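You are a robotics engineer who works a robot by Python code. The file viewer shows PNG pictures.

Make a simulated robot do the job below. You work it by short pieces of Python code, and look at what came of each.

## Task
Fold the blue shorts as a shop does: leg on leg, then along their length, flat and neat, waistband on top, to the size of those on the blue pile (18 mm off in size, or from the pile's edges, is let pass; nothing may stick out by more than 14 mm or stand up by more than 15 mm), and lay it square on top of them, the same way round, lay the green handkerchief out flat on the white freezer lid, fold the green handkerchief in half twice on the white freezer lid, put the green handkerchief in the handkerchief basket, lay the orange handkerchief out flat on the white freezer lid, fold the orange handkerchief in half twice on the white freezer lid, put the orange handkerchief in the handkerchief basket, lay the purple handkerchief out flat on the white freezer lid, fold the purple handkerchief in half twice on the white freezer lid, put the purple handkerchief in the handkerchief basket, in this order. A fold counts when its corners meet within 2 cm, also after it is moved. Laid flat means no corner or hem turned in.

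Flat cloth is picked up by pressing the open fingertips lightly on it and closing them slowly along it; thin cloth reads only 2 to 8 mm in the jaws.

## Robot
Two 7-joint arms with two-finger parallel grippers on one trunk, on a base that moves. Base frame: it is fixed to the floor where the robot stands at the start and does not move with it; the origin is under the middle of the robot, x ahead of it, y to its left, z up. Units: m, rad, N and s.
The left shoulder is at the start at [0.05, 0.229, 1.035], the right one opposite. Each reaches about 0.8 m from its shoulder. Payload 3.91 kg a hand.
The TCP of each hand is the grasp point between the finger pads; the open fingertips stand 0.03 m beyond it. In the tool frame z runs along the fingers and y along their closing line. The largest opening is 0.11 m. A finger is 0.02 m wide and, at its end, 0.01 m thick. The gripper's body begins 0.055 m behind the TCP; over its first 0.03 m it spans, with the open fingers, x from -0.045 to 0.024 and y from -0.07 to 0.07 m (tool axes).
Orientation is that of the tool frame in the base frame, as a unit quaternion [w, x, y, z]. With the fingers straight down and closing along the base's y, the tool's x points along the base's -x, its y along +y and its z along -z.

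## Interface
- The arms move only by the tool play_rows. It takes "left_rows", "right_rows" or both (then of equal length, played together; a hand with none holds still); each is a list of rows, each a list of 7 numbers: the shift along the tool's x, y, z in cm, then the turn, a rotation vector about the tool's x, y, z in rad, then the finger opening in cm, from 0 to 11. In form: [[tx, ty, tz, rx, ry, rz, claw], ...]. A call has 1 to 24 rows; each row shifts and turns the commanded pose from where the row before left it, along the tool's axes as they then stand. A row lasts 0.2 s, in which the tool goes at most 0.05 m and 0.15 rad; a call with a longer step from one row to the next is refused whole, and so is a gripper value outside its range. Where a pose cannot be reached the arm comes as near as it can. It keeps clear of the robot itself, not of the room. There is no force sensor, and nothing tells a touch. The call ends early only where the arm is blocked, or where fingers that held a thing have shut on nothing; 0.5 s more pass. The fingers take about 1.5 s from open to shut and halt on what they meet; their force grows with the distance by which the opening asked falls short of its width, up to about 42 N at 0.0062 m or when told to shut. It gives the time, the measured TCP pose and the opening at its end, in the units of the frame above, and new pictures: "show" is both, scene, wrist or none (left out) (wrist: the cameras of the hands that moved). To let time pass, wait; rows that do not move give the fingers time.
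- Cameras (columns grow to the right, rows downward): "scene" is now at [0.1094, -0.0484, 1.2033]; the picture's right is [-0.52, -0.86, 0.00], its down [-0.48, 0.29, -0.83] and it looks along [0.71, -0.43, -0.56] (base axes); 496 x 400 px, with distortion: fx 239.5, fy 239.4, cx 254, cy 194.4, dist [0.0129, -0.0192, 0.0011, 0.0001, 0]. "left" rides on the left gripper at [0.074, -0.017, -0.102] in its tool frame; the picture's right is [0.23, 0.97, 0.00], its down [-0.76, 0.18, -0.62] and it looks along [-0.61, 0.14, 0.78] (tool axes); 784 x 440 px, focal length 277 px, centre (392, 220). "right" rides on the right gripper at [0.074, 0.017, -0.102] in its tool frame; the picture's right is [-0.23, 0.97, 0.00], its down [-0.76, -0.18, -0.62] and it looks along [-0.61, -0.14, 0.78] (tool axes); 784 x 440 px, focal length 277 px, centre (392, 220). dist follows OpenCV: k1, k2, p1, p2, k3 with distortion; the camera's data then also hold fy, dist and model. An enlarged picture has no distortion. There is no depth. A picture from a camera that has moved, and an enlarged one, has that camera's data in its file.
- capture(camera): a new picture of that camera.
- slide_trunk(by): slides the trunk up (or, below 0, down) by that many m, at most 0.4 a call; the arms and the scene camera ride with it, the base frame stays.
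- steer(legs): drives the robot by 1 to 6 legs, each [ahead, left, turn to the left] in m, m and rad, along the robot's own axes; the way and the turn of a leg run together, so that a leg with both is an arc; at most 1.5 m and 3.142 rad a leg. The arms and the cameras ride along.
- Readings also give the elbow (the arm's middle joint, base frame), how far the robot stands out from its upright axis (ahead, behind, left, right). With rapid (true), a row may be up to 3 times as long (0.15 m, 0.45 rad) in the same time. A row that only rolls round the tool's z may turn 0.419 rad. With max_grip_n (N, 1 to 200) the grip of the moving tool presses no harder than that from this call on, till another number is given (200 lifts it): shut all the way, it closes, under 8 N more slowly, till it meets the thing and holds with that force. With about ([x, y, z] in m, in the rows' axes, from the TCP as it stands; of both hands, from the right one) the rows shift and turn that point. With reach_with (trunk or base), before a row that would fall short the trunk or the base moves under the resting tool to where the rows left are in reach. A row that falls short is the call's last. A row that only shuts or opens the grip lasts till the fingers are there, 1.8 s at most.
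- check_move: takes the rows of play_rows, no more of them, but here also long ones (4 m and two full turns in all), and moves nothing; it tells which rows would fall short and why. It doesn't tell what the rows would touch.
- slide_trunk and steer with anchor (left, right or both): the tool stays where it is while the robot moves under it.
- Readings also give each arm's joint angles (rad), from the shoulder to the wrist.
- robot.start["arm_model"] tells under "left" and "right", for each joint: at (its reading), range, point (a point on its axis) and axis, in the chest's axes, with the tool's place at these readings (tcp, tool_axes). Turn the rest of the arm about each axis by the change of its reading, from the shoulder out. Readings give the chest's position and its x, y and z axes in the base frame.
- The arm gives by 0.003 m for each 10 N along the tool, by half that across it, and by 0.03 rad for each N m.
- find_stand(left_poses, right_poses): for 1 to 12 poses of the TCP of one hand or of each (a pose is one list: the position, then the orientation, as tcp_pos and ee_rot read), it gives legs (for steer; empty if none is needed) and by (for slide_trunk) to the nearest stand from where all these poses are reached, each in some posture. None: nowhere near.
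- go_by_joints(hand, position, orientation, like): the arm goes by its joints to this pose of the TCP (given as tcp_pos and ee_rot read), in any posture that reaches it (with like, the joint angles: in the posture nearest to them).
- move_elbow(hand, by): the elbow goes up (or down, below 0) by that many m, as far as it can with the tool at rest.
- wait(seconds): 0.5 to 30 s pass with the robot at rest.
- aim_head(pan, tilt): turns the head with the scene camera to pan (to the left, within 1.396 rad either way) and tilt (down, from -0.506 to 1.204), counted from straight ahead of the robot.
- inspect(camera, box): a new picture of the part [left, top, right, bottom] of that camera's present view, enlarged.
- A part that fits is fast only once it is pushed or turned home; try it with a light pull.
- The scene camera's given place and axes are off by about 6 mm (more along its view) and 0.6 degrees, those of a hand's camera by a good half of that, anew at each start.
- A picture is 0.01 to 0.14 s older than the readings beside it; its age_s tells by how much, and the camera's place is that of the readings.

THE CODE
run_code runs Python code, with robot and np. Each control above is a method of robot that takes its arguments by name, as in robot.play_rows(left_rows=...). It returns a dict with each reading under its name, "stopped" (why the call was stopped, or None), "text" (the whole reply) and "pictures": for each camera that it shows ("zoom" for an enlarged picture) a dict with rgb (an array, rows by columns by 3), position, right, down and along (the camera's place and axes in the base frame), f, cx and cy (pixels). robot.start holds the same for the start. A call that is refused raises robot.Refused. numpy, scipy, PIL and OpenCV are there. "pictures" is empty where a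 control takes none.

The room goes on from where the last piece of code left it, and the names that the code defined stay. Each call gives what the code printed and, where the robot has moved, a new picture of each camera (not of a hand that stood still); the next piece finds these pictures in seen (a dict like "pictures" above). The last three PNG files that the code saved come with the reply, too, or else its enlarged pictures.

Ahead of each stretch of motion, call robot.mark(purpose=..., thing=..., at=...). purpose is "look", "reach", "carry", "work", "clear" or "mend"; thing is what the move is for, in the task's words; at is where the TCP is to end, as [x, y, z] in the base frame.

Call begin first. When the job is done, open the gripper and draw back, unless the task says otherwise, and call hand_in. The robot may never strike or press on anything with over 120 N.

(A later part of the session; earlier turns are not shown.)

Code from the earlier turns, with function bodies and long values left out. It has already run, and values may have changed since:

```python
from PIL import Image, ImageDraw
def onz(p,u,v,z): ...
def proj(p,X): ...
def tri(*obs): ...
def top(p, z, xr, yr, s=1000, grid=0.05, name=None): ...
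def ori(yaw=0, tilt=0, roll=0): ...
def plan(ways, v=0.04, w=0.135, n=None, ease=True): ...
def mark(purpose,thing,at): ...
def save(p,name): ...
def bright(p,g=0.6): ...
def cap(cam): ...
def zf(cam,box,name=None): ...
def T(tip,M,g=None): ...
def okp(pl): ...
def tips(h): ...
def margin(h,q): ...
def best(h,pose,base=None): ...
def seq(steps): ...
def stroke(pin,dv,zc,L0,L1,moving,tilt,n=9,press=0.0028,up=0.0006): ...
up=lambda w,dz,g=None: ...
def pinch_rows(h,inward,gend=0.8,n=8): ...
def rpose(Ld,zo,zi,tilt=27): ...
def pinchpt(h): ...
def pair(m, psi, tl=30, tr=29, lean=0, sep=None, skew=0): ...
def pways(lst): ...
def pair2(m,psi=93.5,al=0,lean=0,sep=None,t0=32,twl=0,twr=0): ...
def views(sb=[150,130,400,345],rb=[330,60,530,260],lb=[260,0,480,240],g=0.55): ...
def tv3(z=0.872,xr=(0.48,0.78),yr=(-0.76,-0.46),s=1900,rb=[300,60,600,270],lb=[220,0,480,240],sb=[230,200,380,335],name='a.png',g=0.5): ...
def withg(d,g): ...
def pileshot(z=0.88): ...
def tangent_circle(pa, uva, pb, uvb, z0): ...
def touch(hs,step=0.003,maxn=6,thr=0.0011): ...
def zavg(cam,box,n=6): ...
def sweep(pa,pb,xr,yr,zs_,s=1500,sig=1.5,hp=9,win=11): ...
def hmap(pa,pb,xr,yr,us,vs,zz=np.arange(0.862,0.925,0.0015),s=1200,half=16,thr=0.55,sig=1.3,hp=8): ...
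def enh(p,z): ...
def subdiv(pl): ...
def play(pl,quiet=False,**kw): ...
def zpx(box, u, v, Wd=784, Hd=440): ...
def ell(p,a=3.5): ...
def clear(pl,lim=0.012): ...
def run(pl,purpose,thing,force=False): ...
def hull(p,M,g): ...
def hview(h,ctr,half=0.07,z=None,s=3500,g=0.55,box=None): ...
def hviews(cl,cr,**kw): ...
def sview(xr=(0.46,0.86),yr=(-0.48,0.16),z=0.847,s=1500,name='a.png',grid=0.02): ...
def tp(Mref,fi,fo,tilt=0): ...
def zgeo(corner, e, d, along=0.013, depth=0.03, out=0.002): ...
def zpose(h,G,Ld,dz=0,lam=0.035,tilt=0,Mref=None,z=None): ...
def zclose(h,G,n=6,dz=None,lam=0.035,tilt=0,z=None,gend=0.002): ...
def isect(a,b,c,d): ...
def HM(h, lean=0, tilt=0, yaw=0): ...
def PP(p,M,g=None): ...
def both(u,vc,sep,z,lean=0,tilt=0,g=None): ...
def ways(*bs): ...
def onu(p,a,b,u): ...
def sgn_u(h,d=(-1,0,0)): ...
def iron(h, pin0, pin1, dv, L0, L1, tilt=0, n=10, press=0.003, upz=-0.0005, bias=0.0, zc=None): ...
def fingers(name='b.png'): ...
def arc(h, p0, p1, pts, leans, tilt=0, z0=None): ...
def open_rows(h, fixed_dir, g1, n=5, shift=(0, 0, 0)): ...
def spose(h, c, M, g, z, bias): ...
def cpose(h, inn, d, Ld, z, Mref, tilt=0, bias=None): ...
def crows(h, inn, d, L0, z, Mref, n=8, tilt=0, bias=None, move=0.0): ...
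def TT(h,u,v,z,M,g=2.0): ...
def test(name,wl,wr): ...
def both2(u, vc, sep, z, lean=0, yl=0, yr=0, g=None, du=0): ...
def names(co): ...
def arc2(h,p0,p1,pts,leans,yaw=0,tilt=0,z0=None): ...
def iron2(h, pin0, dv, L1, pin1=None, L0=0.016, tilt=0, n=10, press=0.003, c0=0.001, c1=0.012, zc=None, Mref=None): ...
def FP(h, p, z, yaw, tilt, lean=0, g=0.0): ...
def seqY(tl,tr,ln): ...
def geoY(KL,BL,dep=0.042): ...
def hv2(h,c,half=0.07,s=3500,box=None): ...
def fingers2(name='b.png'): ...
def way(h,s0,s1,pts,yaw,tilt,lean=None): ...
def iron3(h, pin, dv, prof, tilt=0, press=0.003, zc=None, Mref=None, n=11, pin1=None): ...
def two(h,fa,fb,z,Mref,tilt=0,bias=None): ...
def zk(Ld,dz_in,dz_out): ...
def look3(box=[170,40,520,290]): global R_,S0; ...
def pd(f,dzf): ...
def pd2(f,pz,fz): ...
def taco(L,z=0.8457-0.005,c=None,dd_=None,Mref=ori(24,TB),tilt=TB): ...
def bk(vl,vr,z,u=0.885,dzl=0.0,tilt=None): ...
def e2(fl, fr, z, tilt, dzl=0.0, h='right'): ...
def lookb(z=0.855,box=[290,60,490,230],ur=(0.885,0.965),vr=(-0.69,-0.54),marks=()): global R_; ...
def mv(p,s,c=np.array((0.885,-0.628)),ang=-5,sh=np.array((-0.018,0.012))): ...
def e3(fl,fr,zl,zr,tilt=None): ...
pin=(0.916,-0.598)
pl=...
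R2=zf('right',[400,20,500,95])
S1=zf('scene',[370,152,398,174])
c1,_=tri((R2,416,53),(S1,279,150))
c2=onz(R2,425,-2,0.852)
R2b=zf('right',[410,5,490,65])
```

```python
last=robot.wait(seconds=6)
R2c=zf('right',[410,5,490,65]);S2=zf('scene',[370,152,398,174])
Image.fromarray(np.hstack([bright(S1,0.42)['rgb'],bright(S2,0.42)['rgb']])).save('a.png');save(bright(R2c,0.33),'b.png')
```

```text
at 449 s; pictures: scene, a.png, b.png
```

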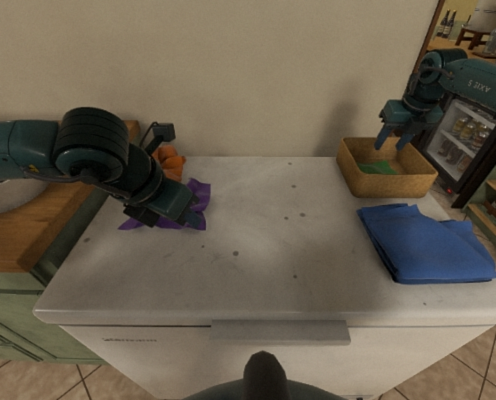

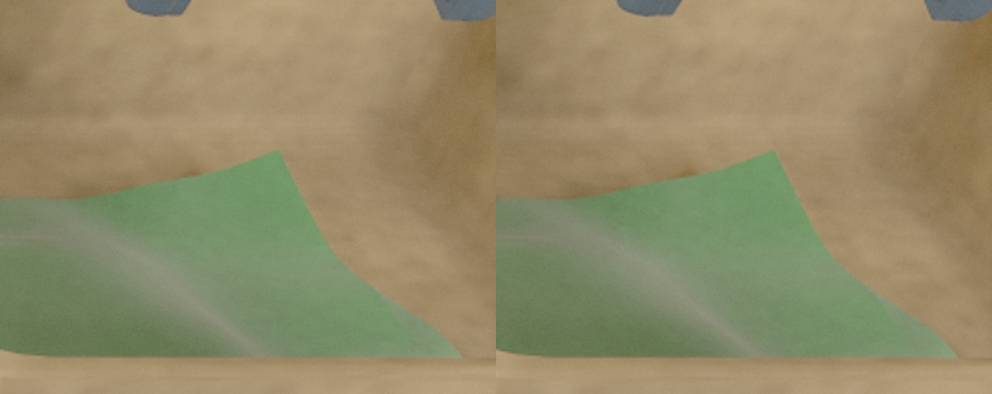

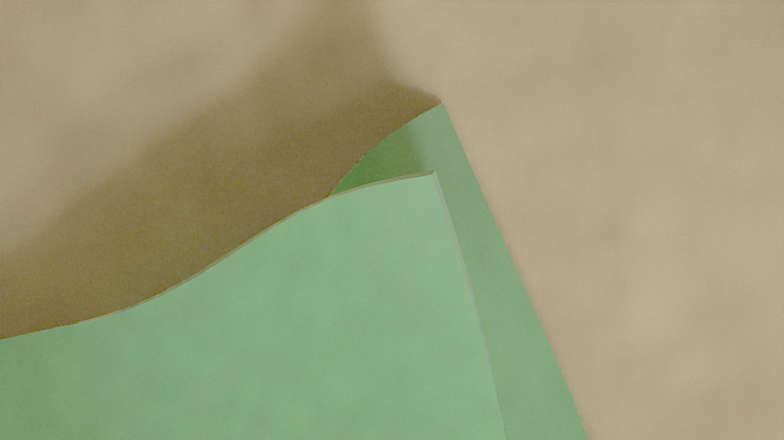

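```python
Rw=zf('right',[310,5,520,190]);save(bright(Rw,0.36),'b.png')
def edge_heights(Sp,pts,Rp,poly,zs=np.arange(0.848,0.885,0.0005)):
    poly=np.array(poly,float);out=[]
    for q in pts:
        X=np.array([onz(Sp,*q,z) for z in zs]);uv=proj(Rp,X);best=[]
        for a,b in zip(poly[:-1],poly[1:]):
            t=np.clip(((uv-a)@(b-a))/((b-a)@(b-a)),0,1);best.append(np.linalg.norm(uv-(a+t[:,None]*(b-a)),axis=1))
        d=np.min(best,0);i=d.argmin();out.append((np.round(X[i],4),round(d[i],1)))
    return out
for r in edge_heights(S1,[(20,198),(75,198),(130,188),(200,176),(250,162),(279,150)],R2,[(-300,310),(0,207),(80,183),(170,160),(230,128),(290,92),(340,67),(416,53)]): print(r)
S3=zf('scene',[350,146,404,178]);save(bright(S3,0.42),'a.png')
```

```text
(array([ 0.9294, -0.6153,  0.857 ]), np.float64(0.6))
(array([ 0.9294, -0.6275,  0.857 ]), np.float64(0.5))
(array([ 0.9295, -0.6389,  0.8595]), np.float64(0.9))
(array([ 0.9327, -0.6554,  0.8605]), np.float64(0.1))
(array([ 0.9314, -0.6644,  0.865 ]), np.float64(1.6))
(array([ 0.9285, -0.6677,  0.87  ]), np.float64(29.7))
at 449 s; pictures: b.png, a.png
```

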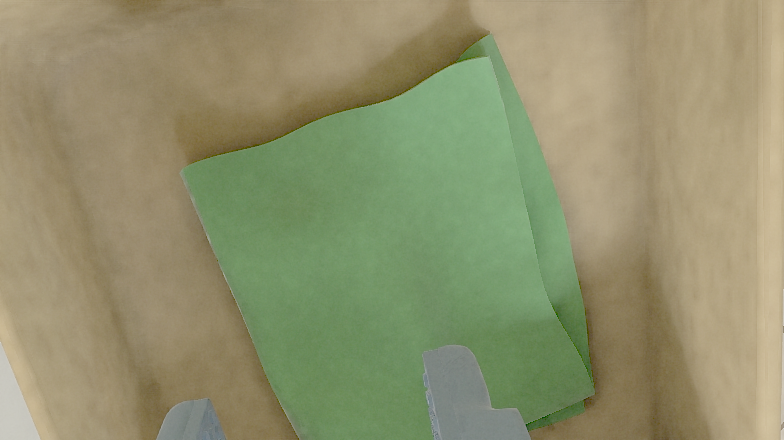

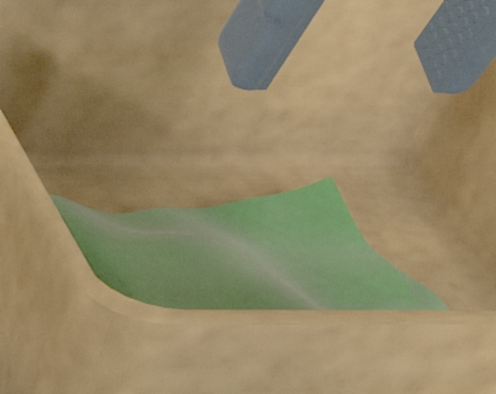

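```python
TK=34
pl=seq([({'right':[e3((0.888,-0.586),(0.888,-0.638),0.905,0.905,tilt=26),e3((0.916,-0.590),(0.919,-0.642),0.870,0.870),e3((0.916,-0.590),(0.919,-0.642),0.8465,0.8474)]},dict(v=0.018,w=0.08)),
 ({'right':[e3((0.916,-0.590+d),(0.919+du,vv),0.8465,0.8476) for d,du,vv in [(0.003,0.0,-0.642),(0.006,0.001,-0.643),(0.009,0.002,-0.645),(0.009,0.003,-0.650),(0.009,0.004,-0.655),(0.009,0.005,-0.660),(0.009,0.006,-0.665),(0.009,0.006,-0.670),(0.009,0.006,-0.676),(0.009,0.006,-0.676)]]},dict(raw=True))])
run(pl,'mend','green handkerchief',force=min(clear(pl).values())>-0.001);print(tips('right'))
lookb(box=[280,90,520,260],ur=(0.87,0.955),vr=(-0.69,-0.55))
S1=zf('scene',[370,152,398,174]);save(bright(S1,0.42),'a.png')
```

```text
ok 17 {'hands': 0.402, 'right-bk_left': 0.011, 'right-bk_right': 0.001}
right pos [ 0.9111 -0.6276  0.8802] err mm [-0.1  1.7  3.2] rot err 0.016 gap 0.085 q [1.438, 0.435, -1.691, 0.367, -1.333, 0.803, -0.218] elb [ 0.5114 -0.5937  1.086 ]
base [ 0.1739 -0.255 ] -0.002 chest z 1.1264 out [0.77, 0.3, 0.52, 0.43] t 452.7
(array([ 0.9241, -0.5791,  0.855 ]), array([ 0.932 , -0.6738,  0.8559]))
at 453 s; pictures: scene, right, b.png, c.png, a.png
```

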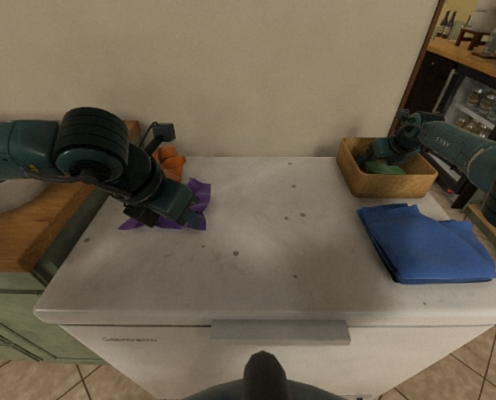

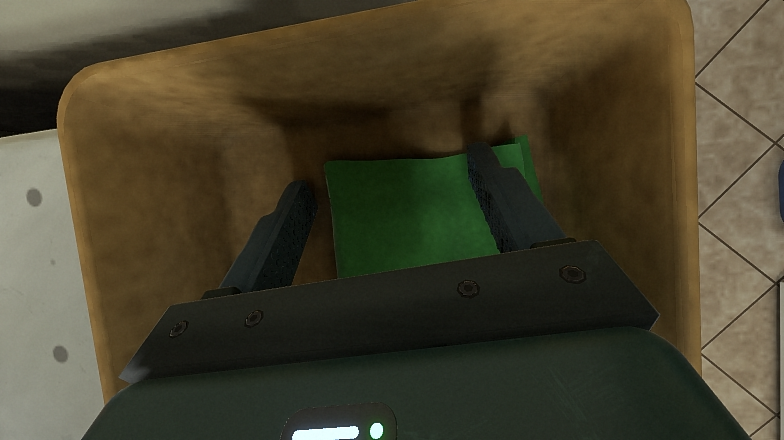

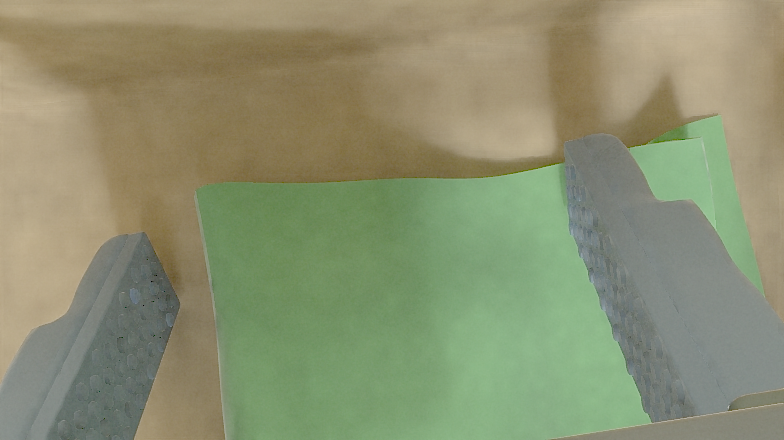

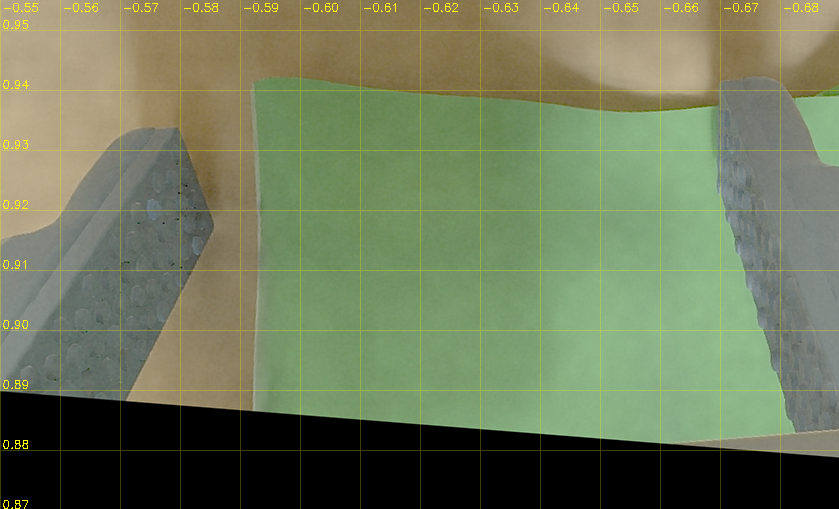

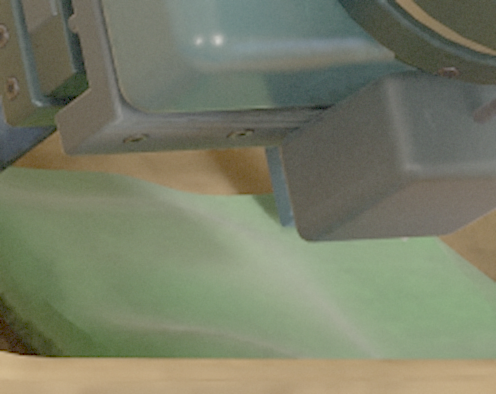

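```python
rows=[e3((0.916-0.004*s,-0.581+0.021*s),(0.925-0.008*s,-0.676+0.028*s),0.8475,0.8472) for s in (0.15,0.3,0.5,0.7,0.85,1,1)]
run({'right':rows},'mend','green handkerchief',force=min(clear({'right':rows}).values())>-0.002);print(tips('right'))
lookb(box=[280,90,540,260],ur=(0.87,0.955),vr=(-0.70,-0.55))
S1=zf('scene',[360,148,404,180]);save(bright(S1,0.42),'a.png')
```

```text
ok 7 {'hands': 0.426, 'right-bk_left': 0.002, 'right-bk_right': 0.004}
right pos [ 0.9048 -0.6048  0.8801] err mm [-0.4  0.1  2.8] rot err 0.025 gap 0.0795 q [1.478, 0.51, -1.785, 0.611, -1.445, 0.752, 0.065] elb [ 0.5025 -0.6144  1.0961]
base [ 0.1739 -0.255 ] -0.002 chest z 1.1263 out [0.76, 0.3, 0.52, 0.42] t 454.1
(array([ 0.9199, -0.5595,  0.8552]), array([ 0.9239, -0.6489,  0.8557]))
at 454 s; pictures: scene, right, b.png, c.png, a.png
```

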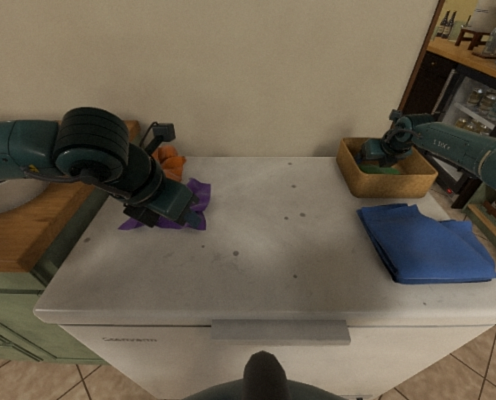

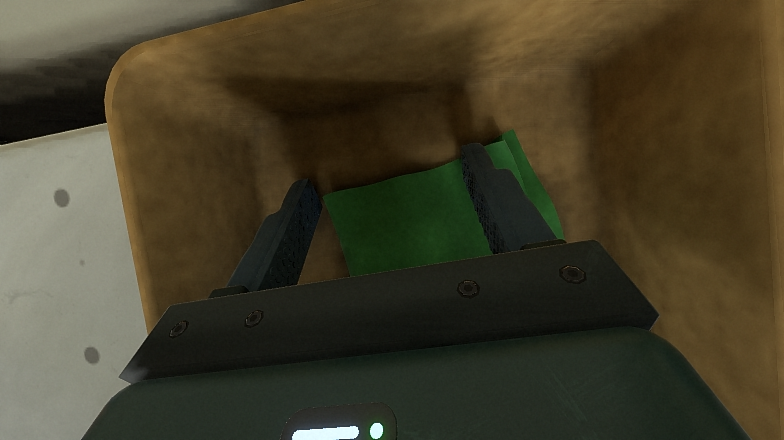

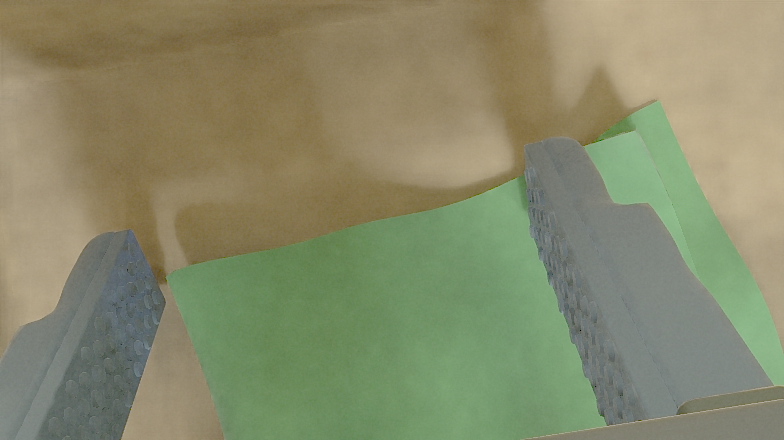

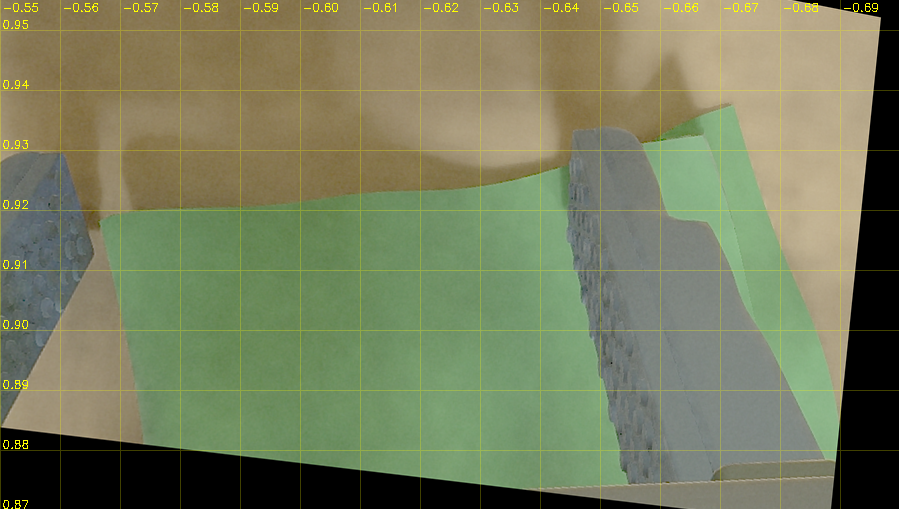

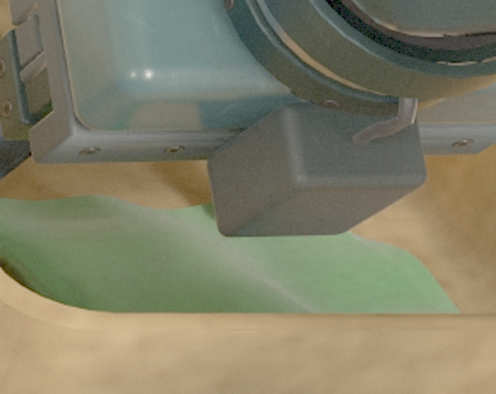

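```python
pl=plan({'right':[e3((0.912,-0.564),(0.916,-0.650),0.868,0.868),e3((0.885,-0.585),(0.888,-0.650),0.895,0.895,tilt=26)]},v=0.014,w=0.08)
run(pl,'mend','green handkerchief',force=min(clear(pl).values())>-0.001)
lookb(z=0.853,box=[270,40,550,290],ur=(0.80,0.96),vr=(-0.72,-0.54))
R2=zf('right',[410,70,500,140]);save(bright(R2,0.33),'b.png')
S1=zf('scene',[370,152,398,174]);save(bright(S1,0.42),'a.png')
```

```text
ok 5 {'hands': 0.425, 'right-bk_left': 0.003}
right pos [ 0.88   -0.6162  0.9249] err mm [-1.5  1.8 -1. ] rot err 0.017 gap 0.0551 q [1.588, 0.559, -1.787, 0.663, -1.415, 0.998, 0.065] elb [ 0.497  -0.6283  1.127 ]
base [ 0.1739 -0.255 ] -0.002 chest z 1.1263 out [0.75, 0.3, 0.52, 0.44] t 455.9
at 456 s; pictures: scene, right, c.png, b.png, a.png
```

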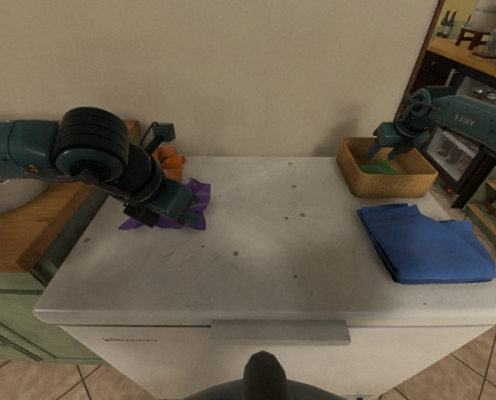

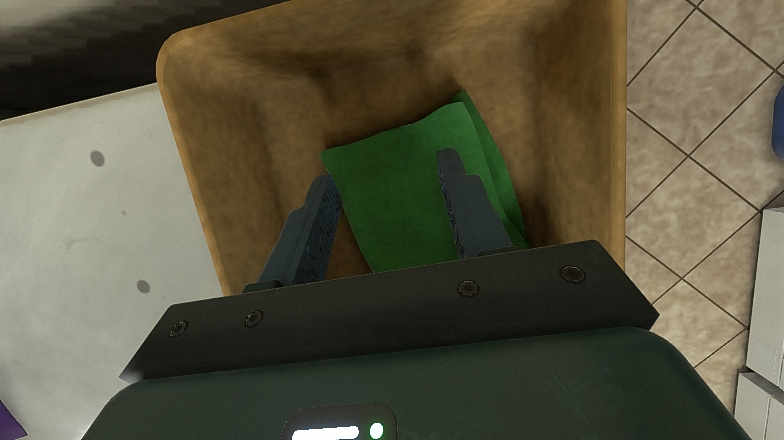

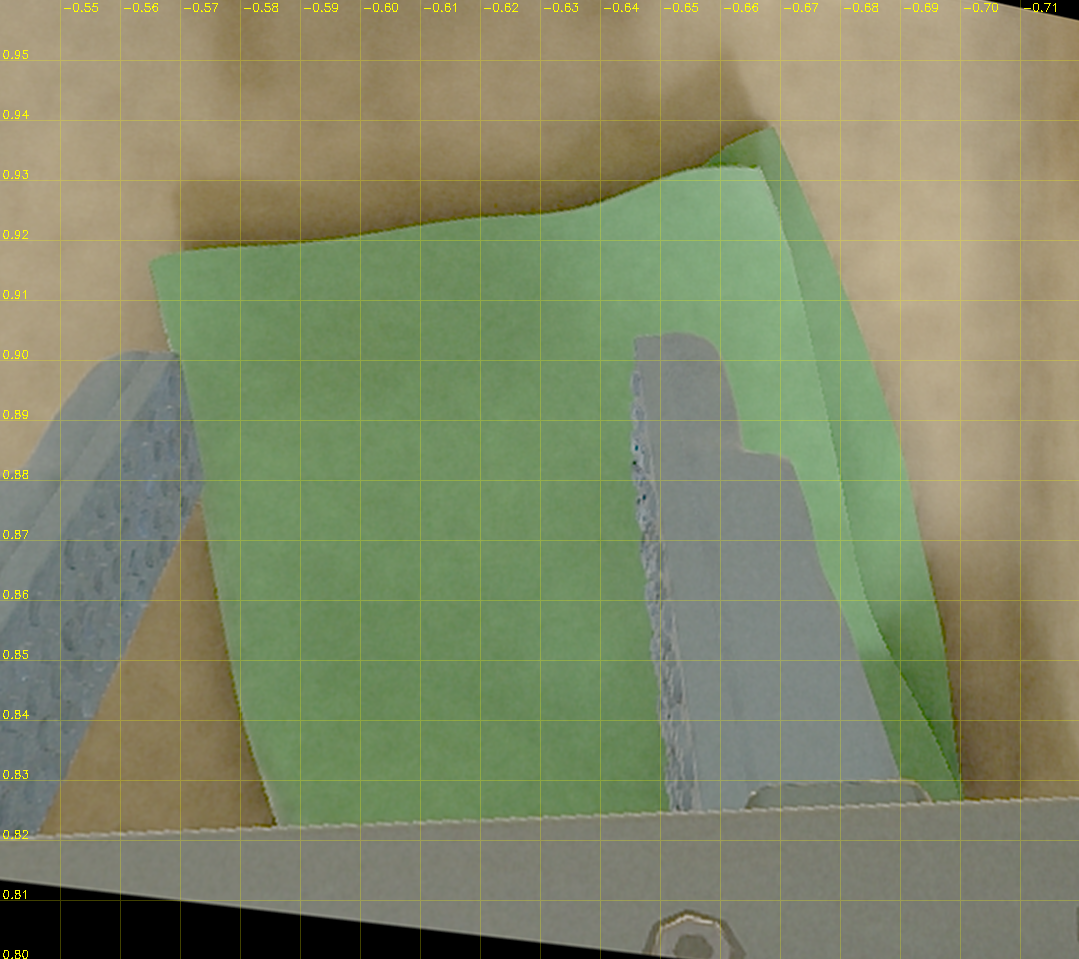

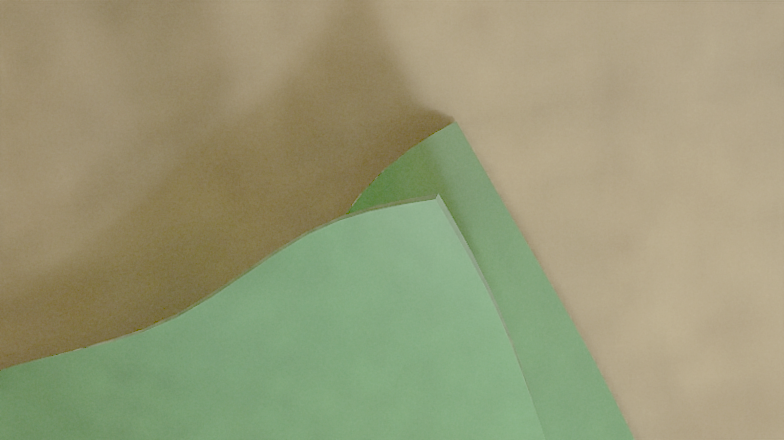

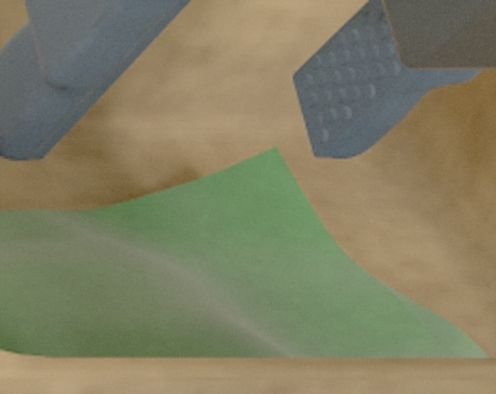

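```python
TK=24;a0,b0=np.array((0.876,-0.602)),np.array((0.882,-0.657))
kw=dict(c=np.array((0.872,-0.632)),ang=-10,sh=np.array((-0.003,0.019)))
pl=seq([({'right':[e2(a0,b0,0.868,TK),e2(a0,b0,0.8475,TK)]},dict(v=0.012,w=0.08)),
 ({'right':[e2(mv(a0,s,**kw),mv(b0,s,**kw),0.8475,TK) for s in (0,0.2,0.4,0.6,0.8,1,1)]},dict(raw=True)),
 ({'right':[e2(mv(a0,1,**kw),mv(b0,1,**kw),0.865,TK),e2((0.905,-0.585),(0.905,-0.645),0.885,32)]},dict(v=0.012,w=0.08))])
run(pl,'mend','green handkerchief',force=min(clear(pl).values())>-0.001)
lookb(z=0.853,box=[270,60,550,290],ur=(0.84,0.96),vr=(-0.70,-0.54))
R2=zf('right',[400,90,490,160]);save(bright(R2,0.33),'b.png')
S1=zf('scene',[368,152,396,174]);save(bright(S1,0.42),'a.png')
```

```text
ok 17 {'hands': 0.418, 'right-bk_left': 0.004, 'right-bk_right': -0.001}
NOT RUN
at 456 s; pictures: scene, c.png, b.png, a.png
```

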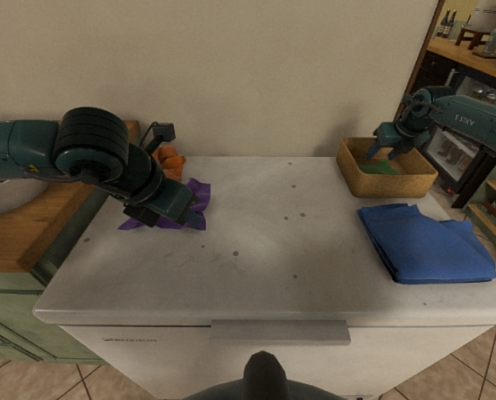

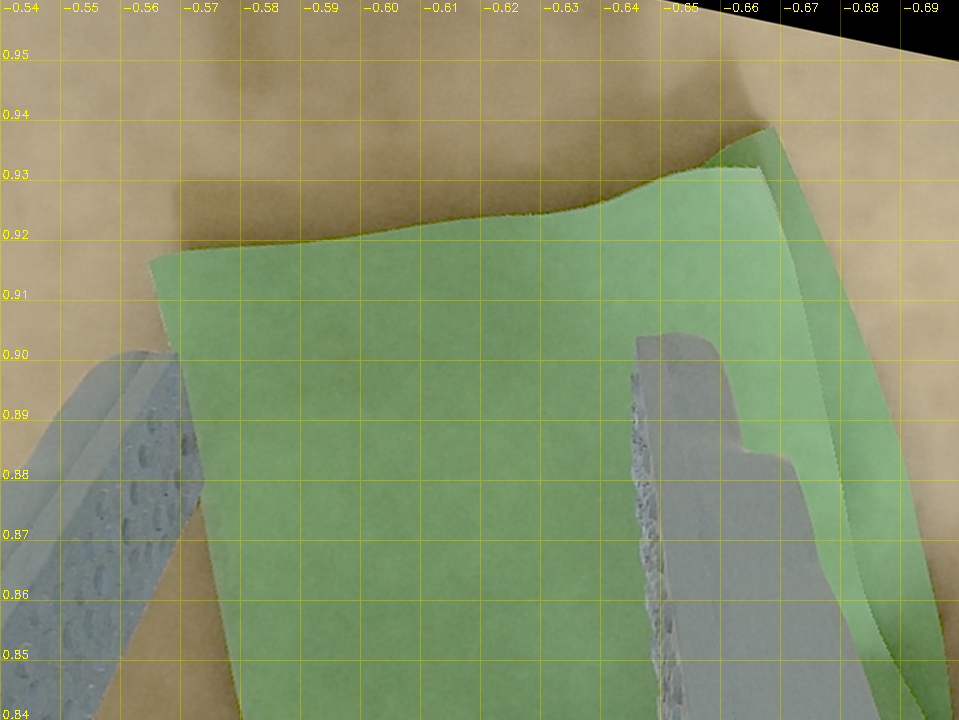

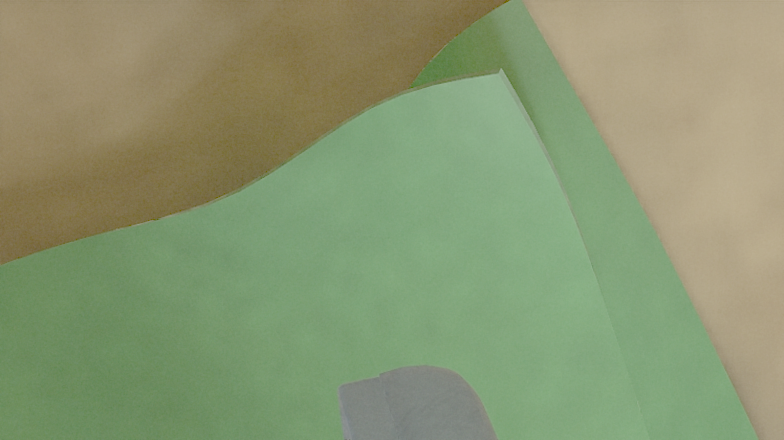

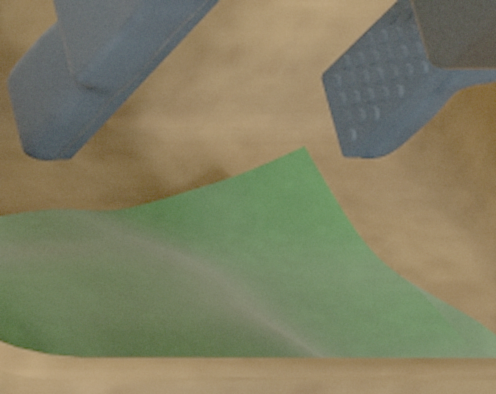

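```python
a0,b0=np.array((0.876,-0.600)),np.array((0.8815,-0.655))
pl=seq([({'right':[e2(a0,b0,0.868,TK),e2(a0,b0,0.8475,TK)]},dict(v=0.012,w=0.08)),
 ({'right':[e2(mv(a0,s,**kw),mv(b0,s,**kw),0.8475,TK) for s in (0,0.2,0.4,0.6,0.8,1,1)]},dict(raw=True)),
 ({'right':[e2(mv(a0,1,**kw),mv(b0,1,**kw),0.865,TK),e2((0.905,-0.585),(0.905,-0.645),0.885,32)]},dict(v=0.012,w=0.08))])
if run(pl,'mend','green handkerchief',force=min(clear(pl).values())>-0.001) is not False:
    lookb(z=0.853,box=[270,60,550,290],ur=(0.84,0.96),vr=(-0.70,-0.54))
    R2=zf('right',[400,90,490,160]);save(bright(R2,0.33),'b.png')
    S1=zf('scene',[368,152,396,174]);save(bright(S1,0.42),'a.png')
```

```text
ok 17 {'hands': 0.416, 'right-bk_left': 0.001, 'right-bk_right': 0.002}
right pos [ 0.895  -0.615   0.9155] err mm [-1.7  0.3  0.3] rot err 0.016 gap 0.051 q [1.583, 0.555, -1.855, 0.688, -1.422, 0.852, 0.155] elb [ 0.4979 -0.628   1.1219]
base [ 0.1739 -0.255 ] -0.002 chest z 1.1244 out [0.75, 0.3, 0.52, 0.44] t 460.7
at 461 s; pictures: scene, right, c.png, b.png, a.png
```

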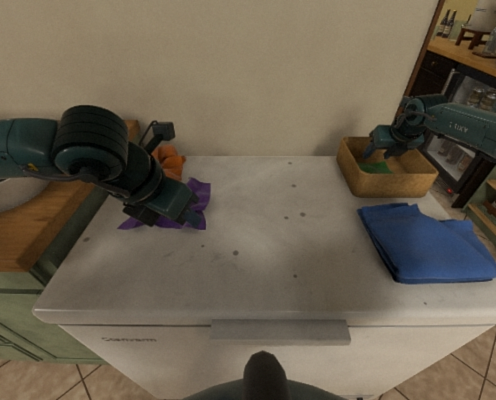

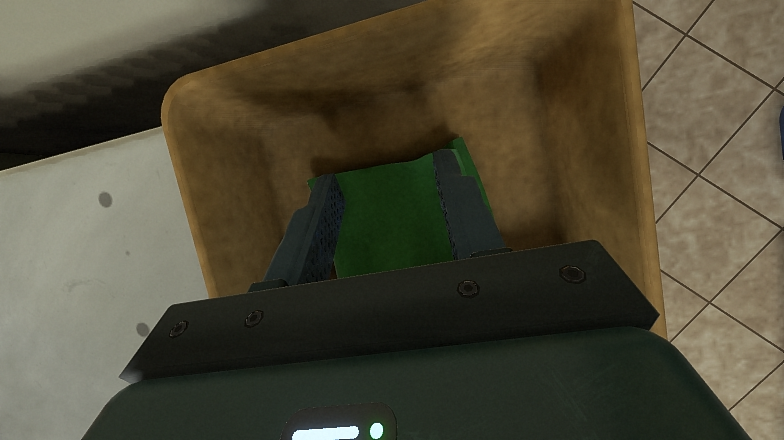

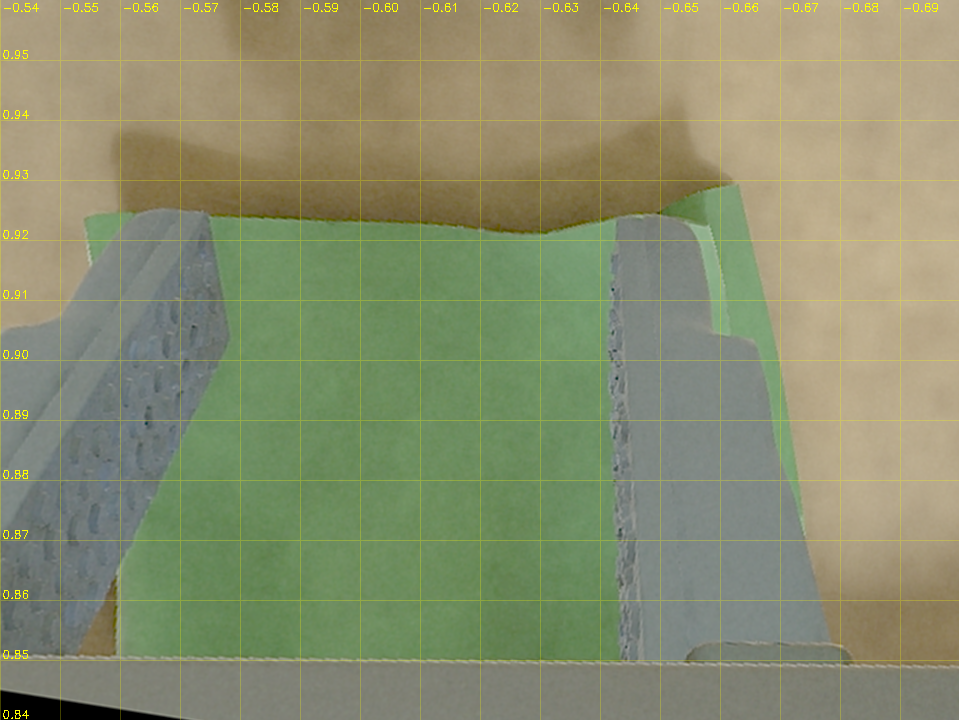

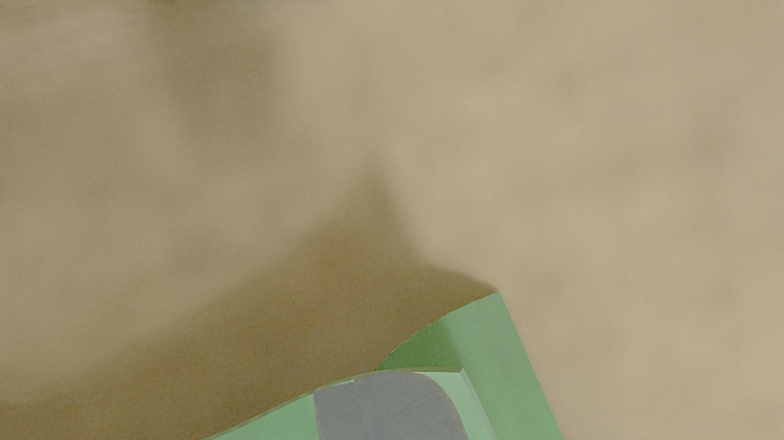

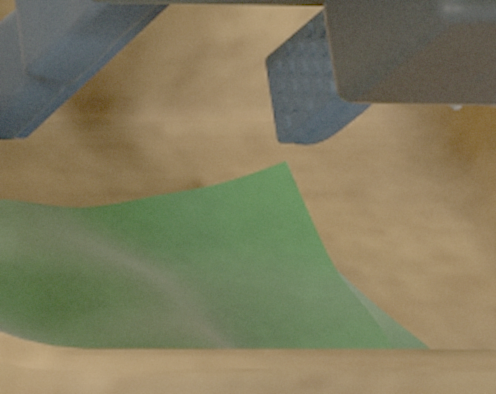

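```python
TK=34;lf=(0.920,-0.584)
pl=seq([({'right':[e3(lf,(0.9215,-0.658),0.876,0.874),e3(lf,(0.923,-0.6605),0.862,0.859),e3(lf,(0.9245,-0.663),0.8505,0.8470)]},dict(v=0.008,w=0.08)),
 ({'right':[e3(lf,(0.9245,-0.663),0.8505,0.8470)]*2},dict(raw=True))])
if run(pl,'mend','green handkerchief',force=min(clear(pl).values())>-0.002) is not False:
    print(tips('right'));lookb(box=[300,90,520,240],ur=(0.87,0.955),vr=(-0.70,-0.56))
    pl=plan({'right':[e3(lf,(0.923,-0.661),0.868,0.866),e3((0.895,-0.58),(0.895,-0.635),0.905,0.905,tilt=26)]},v=0.014,w=0.08)
    run(pl,'clear','green handkerchief',force=min(clear(pl).values())>-0.002)
    R2=zf('right',[410,80,500,150]);save(bright(R2,0.33),'c.png')
    S1=zf('scene',[368,152,396,174]);save(bright(S1,0.42),'a.png')
```

```text
ok 8 {'hands': 0.432, 'right-bk_right': 0.004}
right pos [ 0.912  -0.6246  0.8816] err mm [-1.  1.  3.] rot err 0.018 gap 0.0676 q [1.443, 0.414, -1.702, 0.319, -1.271, 0.822, -0.202] elb [ 0.5132 -0.5865  1.085 ]
base [ 0.1739 -0.255 ] -0.002 chest z 1.1247 out [0.77, 0.3, 0.52, 0.43] t 462.4
(array([ 0.9273, -0.584 ,  0.8587]), array([ 0.9304, -0.6615,  0.855 ]))
ok 5 {'hands': 0.418, 'right-bk_right': 0.006}
right pos [ 0.888  -0.606   0.9355] err mm [-2.   1.8 -0.4] rot err 0.017 gap 0.0449 q [1.616, 0.499, -1.831, 0.6, -1.391, 1.021, 0.108] elb [ 0.5059 -0.6114  1.132 ]
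base [ 0.1739 -0.255 ] -0.002 chest z 1.1246 out [0.76, 0.3, 0.52, 0.42] t 463.9
at 464 s; pictures: scene, right, b.png, c.png, a.png
```

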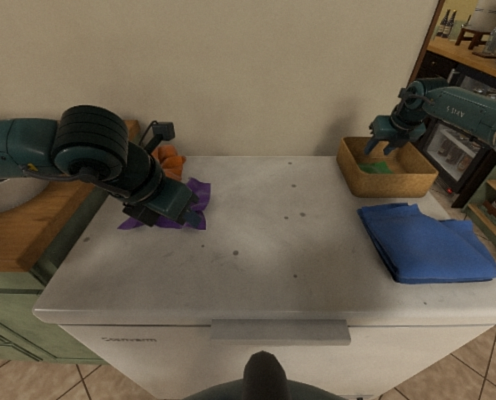

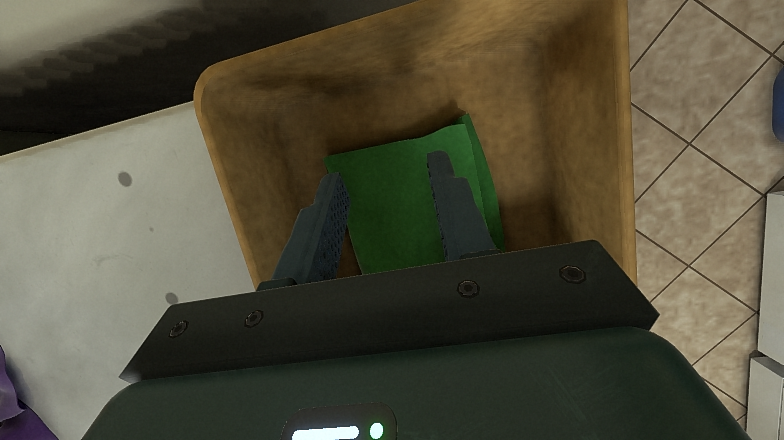

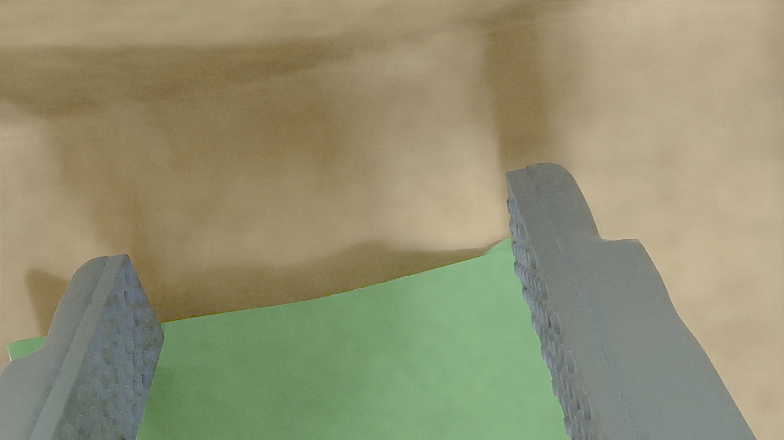

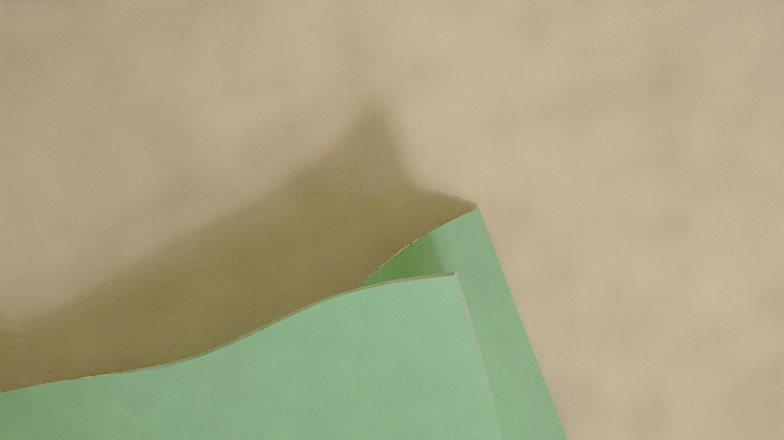

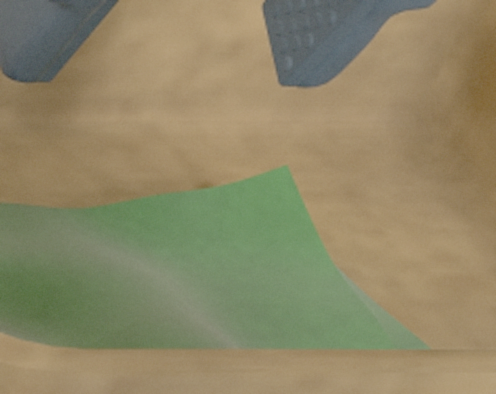

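```python
c1,_=tri((R2,457,273),(S1,288,166));print(c1,_);c2=onz(R2,477,207,0.8525);print(c2,np.linalg.norm(c1-c2));print(onz(R2,373,100,0.851))
print(last['text'][-300:])
```

```text
[ 0.9225 -0.6591  0.8683] [0.0015, 0.0015]
[ 0.9305 -0.6635  0.8525] 0.018214503622708787
[ 0.9441 -0.6547  0.851 ]
67, -2.967]
trunk travel left (down, up): [-0.346, 0.157]
robot x, y, heading: [0.0801, -0.2981, -0.338]
stands out: [0.76, 0.3, 0.52, 0.42]
chest position: [0.0832, -0.2943, 1.1246]
chest axes: [[0.943, -0.3329, -0.0002], [0.3329, 0.943, -0.0001], [0.0002, 0.0, 1.0]]
head pan, tilt: [-0.002, 0.719]
at 464 s; pictures: none, as the robot has not moved
```

```python
wl=[T((0.68,-0.07,0.975),ori(-20,25),4.0),T((0.80,0.02,0.985),ori(-5,25),4.0)]
wr=[T((0.84,-0.60,0.975),ori(0,20),4.0),T((0.66,-0.45,1.00),ori(25,10),4.0)]
pl=plan({'left':wl,'right':wr},v=0.04,w=0.12)
print(okp(pl),clear(pl))
if okp(pl)=='ok' and min(clear(pl).values())>0.004:
    mark('reach','orange handkerchief',pl['left'][-1][0]);play(pl)
L1=cap('left');save(bright(L1,0.6),'a.png')
L1z=zf('left',[200,0,600,290]);save(bright(L1z,0.6),'b.png')
top(bright(L1z,0.6),0.86,(0.76,1.02),(-0.12,0.20),s=2800,grid=0.02,name='c.png')
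```

```text
ok {'hands': 0.324}
left pos [0.7945 0.0208 1.0154] err mm [-1.   0.4 -0.6] rot err 0.006 gap 0.0403 q [1.789, 0.778, -1.719, 1.384, -1.635, 1.229, 0.545] elb [0.4568 0.1818 1.174 ]
right pos [ 0.6639 -0.4445  1.0307] err mm [ 0.6  4.  -0.4] rot err 0.016 gap 0.0403 q [1.991, 0.787, -1.836, 1.758, -1.36, 1.403, 0.513] elb [ 0.4386 -0.6857  1.2168]
base [ 0.1739 -0.2551] -0.002 chest z 1.1265 out [0.66, 0.3, 0.5, 0.5] t 466.3
at 466 s; pictures: scene, right, left, a.png, b.png, c.png
```

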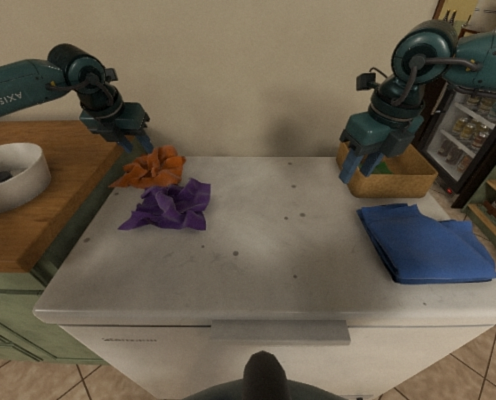

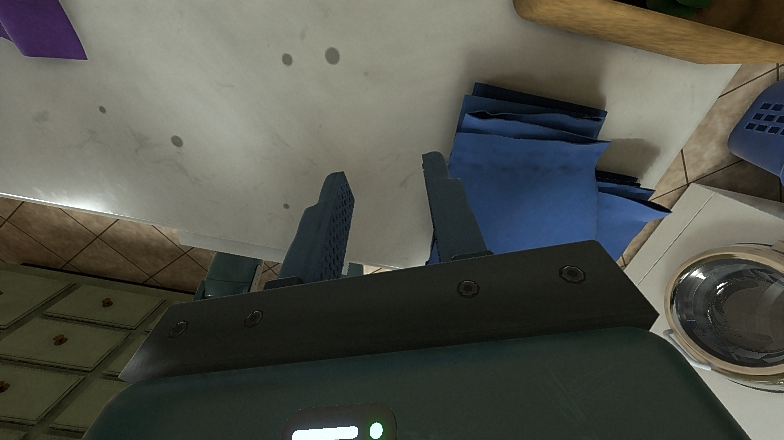

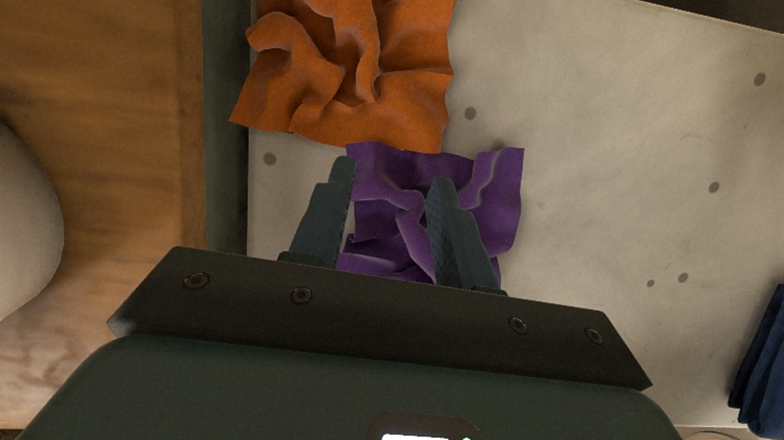

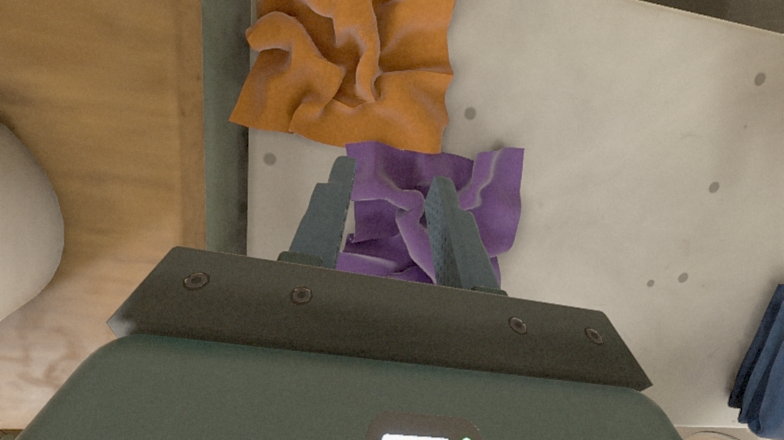

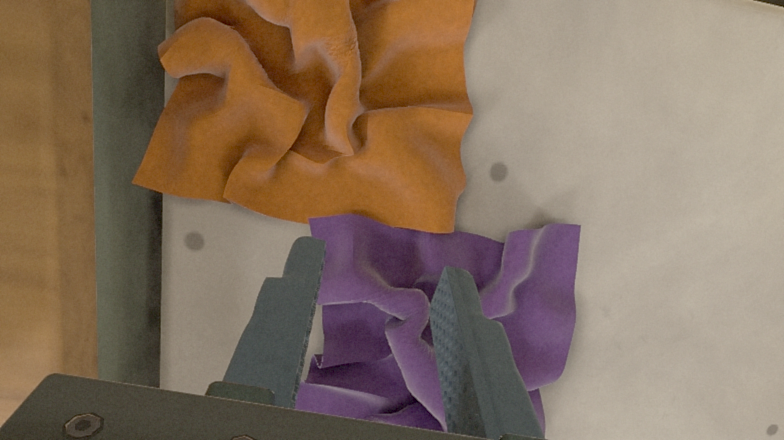

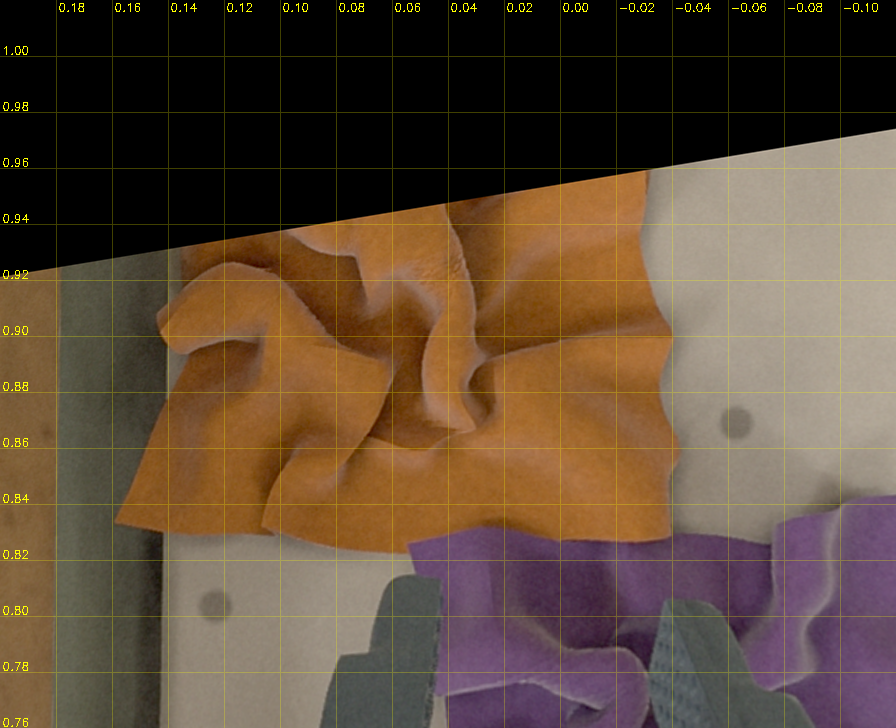

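```python
def lookh(h,ctr,half=0.07,z=None,box=None,name='b.png',top_='c.png',g=0.5):
    box=box or ([270,70,520,280] if h=='left' else [265,70,515,280]);p=zf(h,box);save(bright(p,g),name)
    z=z or {'left':0.855,'right':0.8475}[h]
    if top_: top(bright(p,g),z,(ctr[0]-half,ctr[0]+half),(ctr[1]-half,ctr[1]+half),s=int(400/half),grid=0.01,name=top_)
    return p
TO=14
w=cpose('left',(0.853,0.010),(0,1),0.046,0.885,ori(0,TO),TO)
pl=plan({'left':[T((0.835,-0.002,0.93),ori(0,18),3.6),w]},v=0.03)
print(okp(plan({'left':[w,up(w,-0.037)]})))
run(pl,'reach','orange handkerchief')
L2=lookh('left',(0.86,-0.01),box=[260,30,540,280])
S1=zf('scene',[100,130,220,240]);save(bright(S1,0.5),'a.png')
```

```text
ok
ok 4 {'hands': 0.317}
left pos [ 0.8454 -0.012   0.9165] err mm [-0.3  1.   0.2] rot err 0.003 gap 0.0368 q [1.59, 0.428, -1.731, 0.838, -1.56, 1.244, 0.429] elb [0.5172 0.0875 1.129 ]
base [ 0.1739 -0.255 ] -0.002 chest z 1.1265 out [0.74, 0.3, 0.4, 0.5] t 468.2
at 468 s; pictures: scene, left, b.png, c.png, a.png
```

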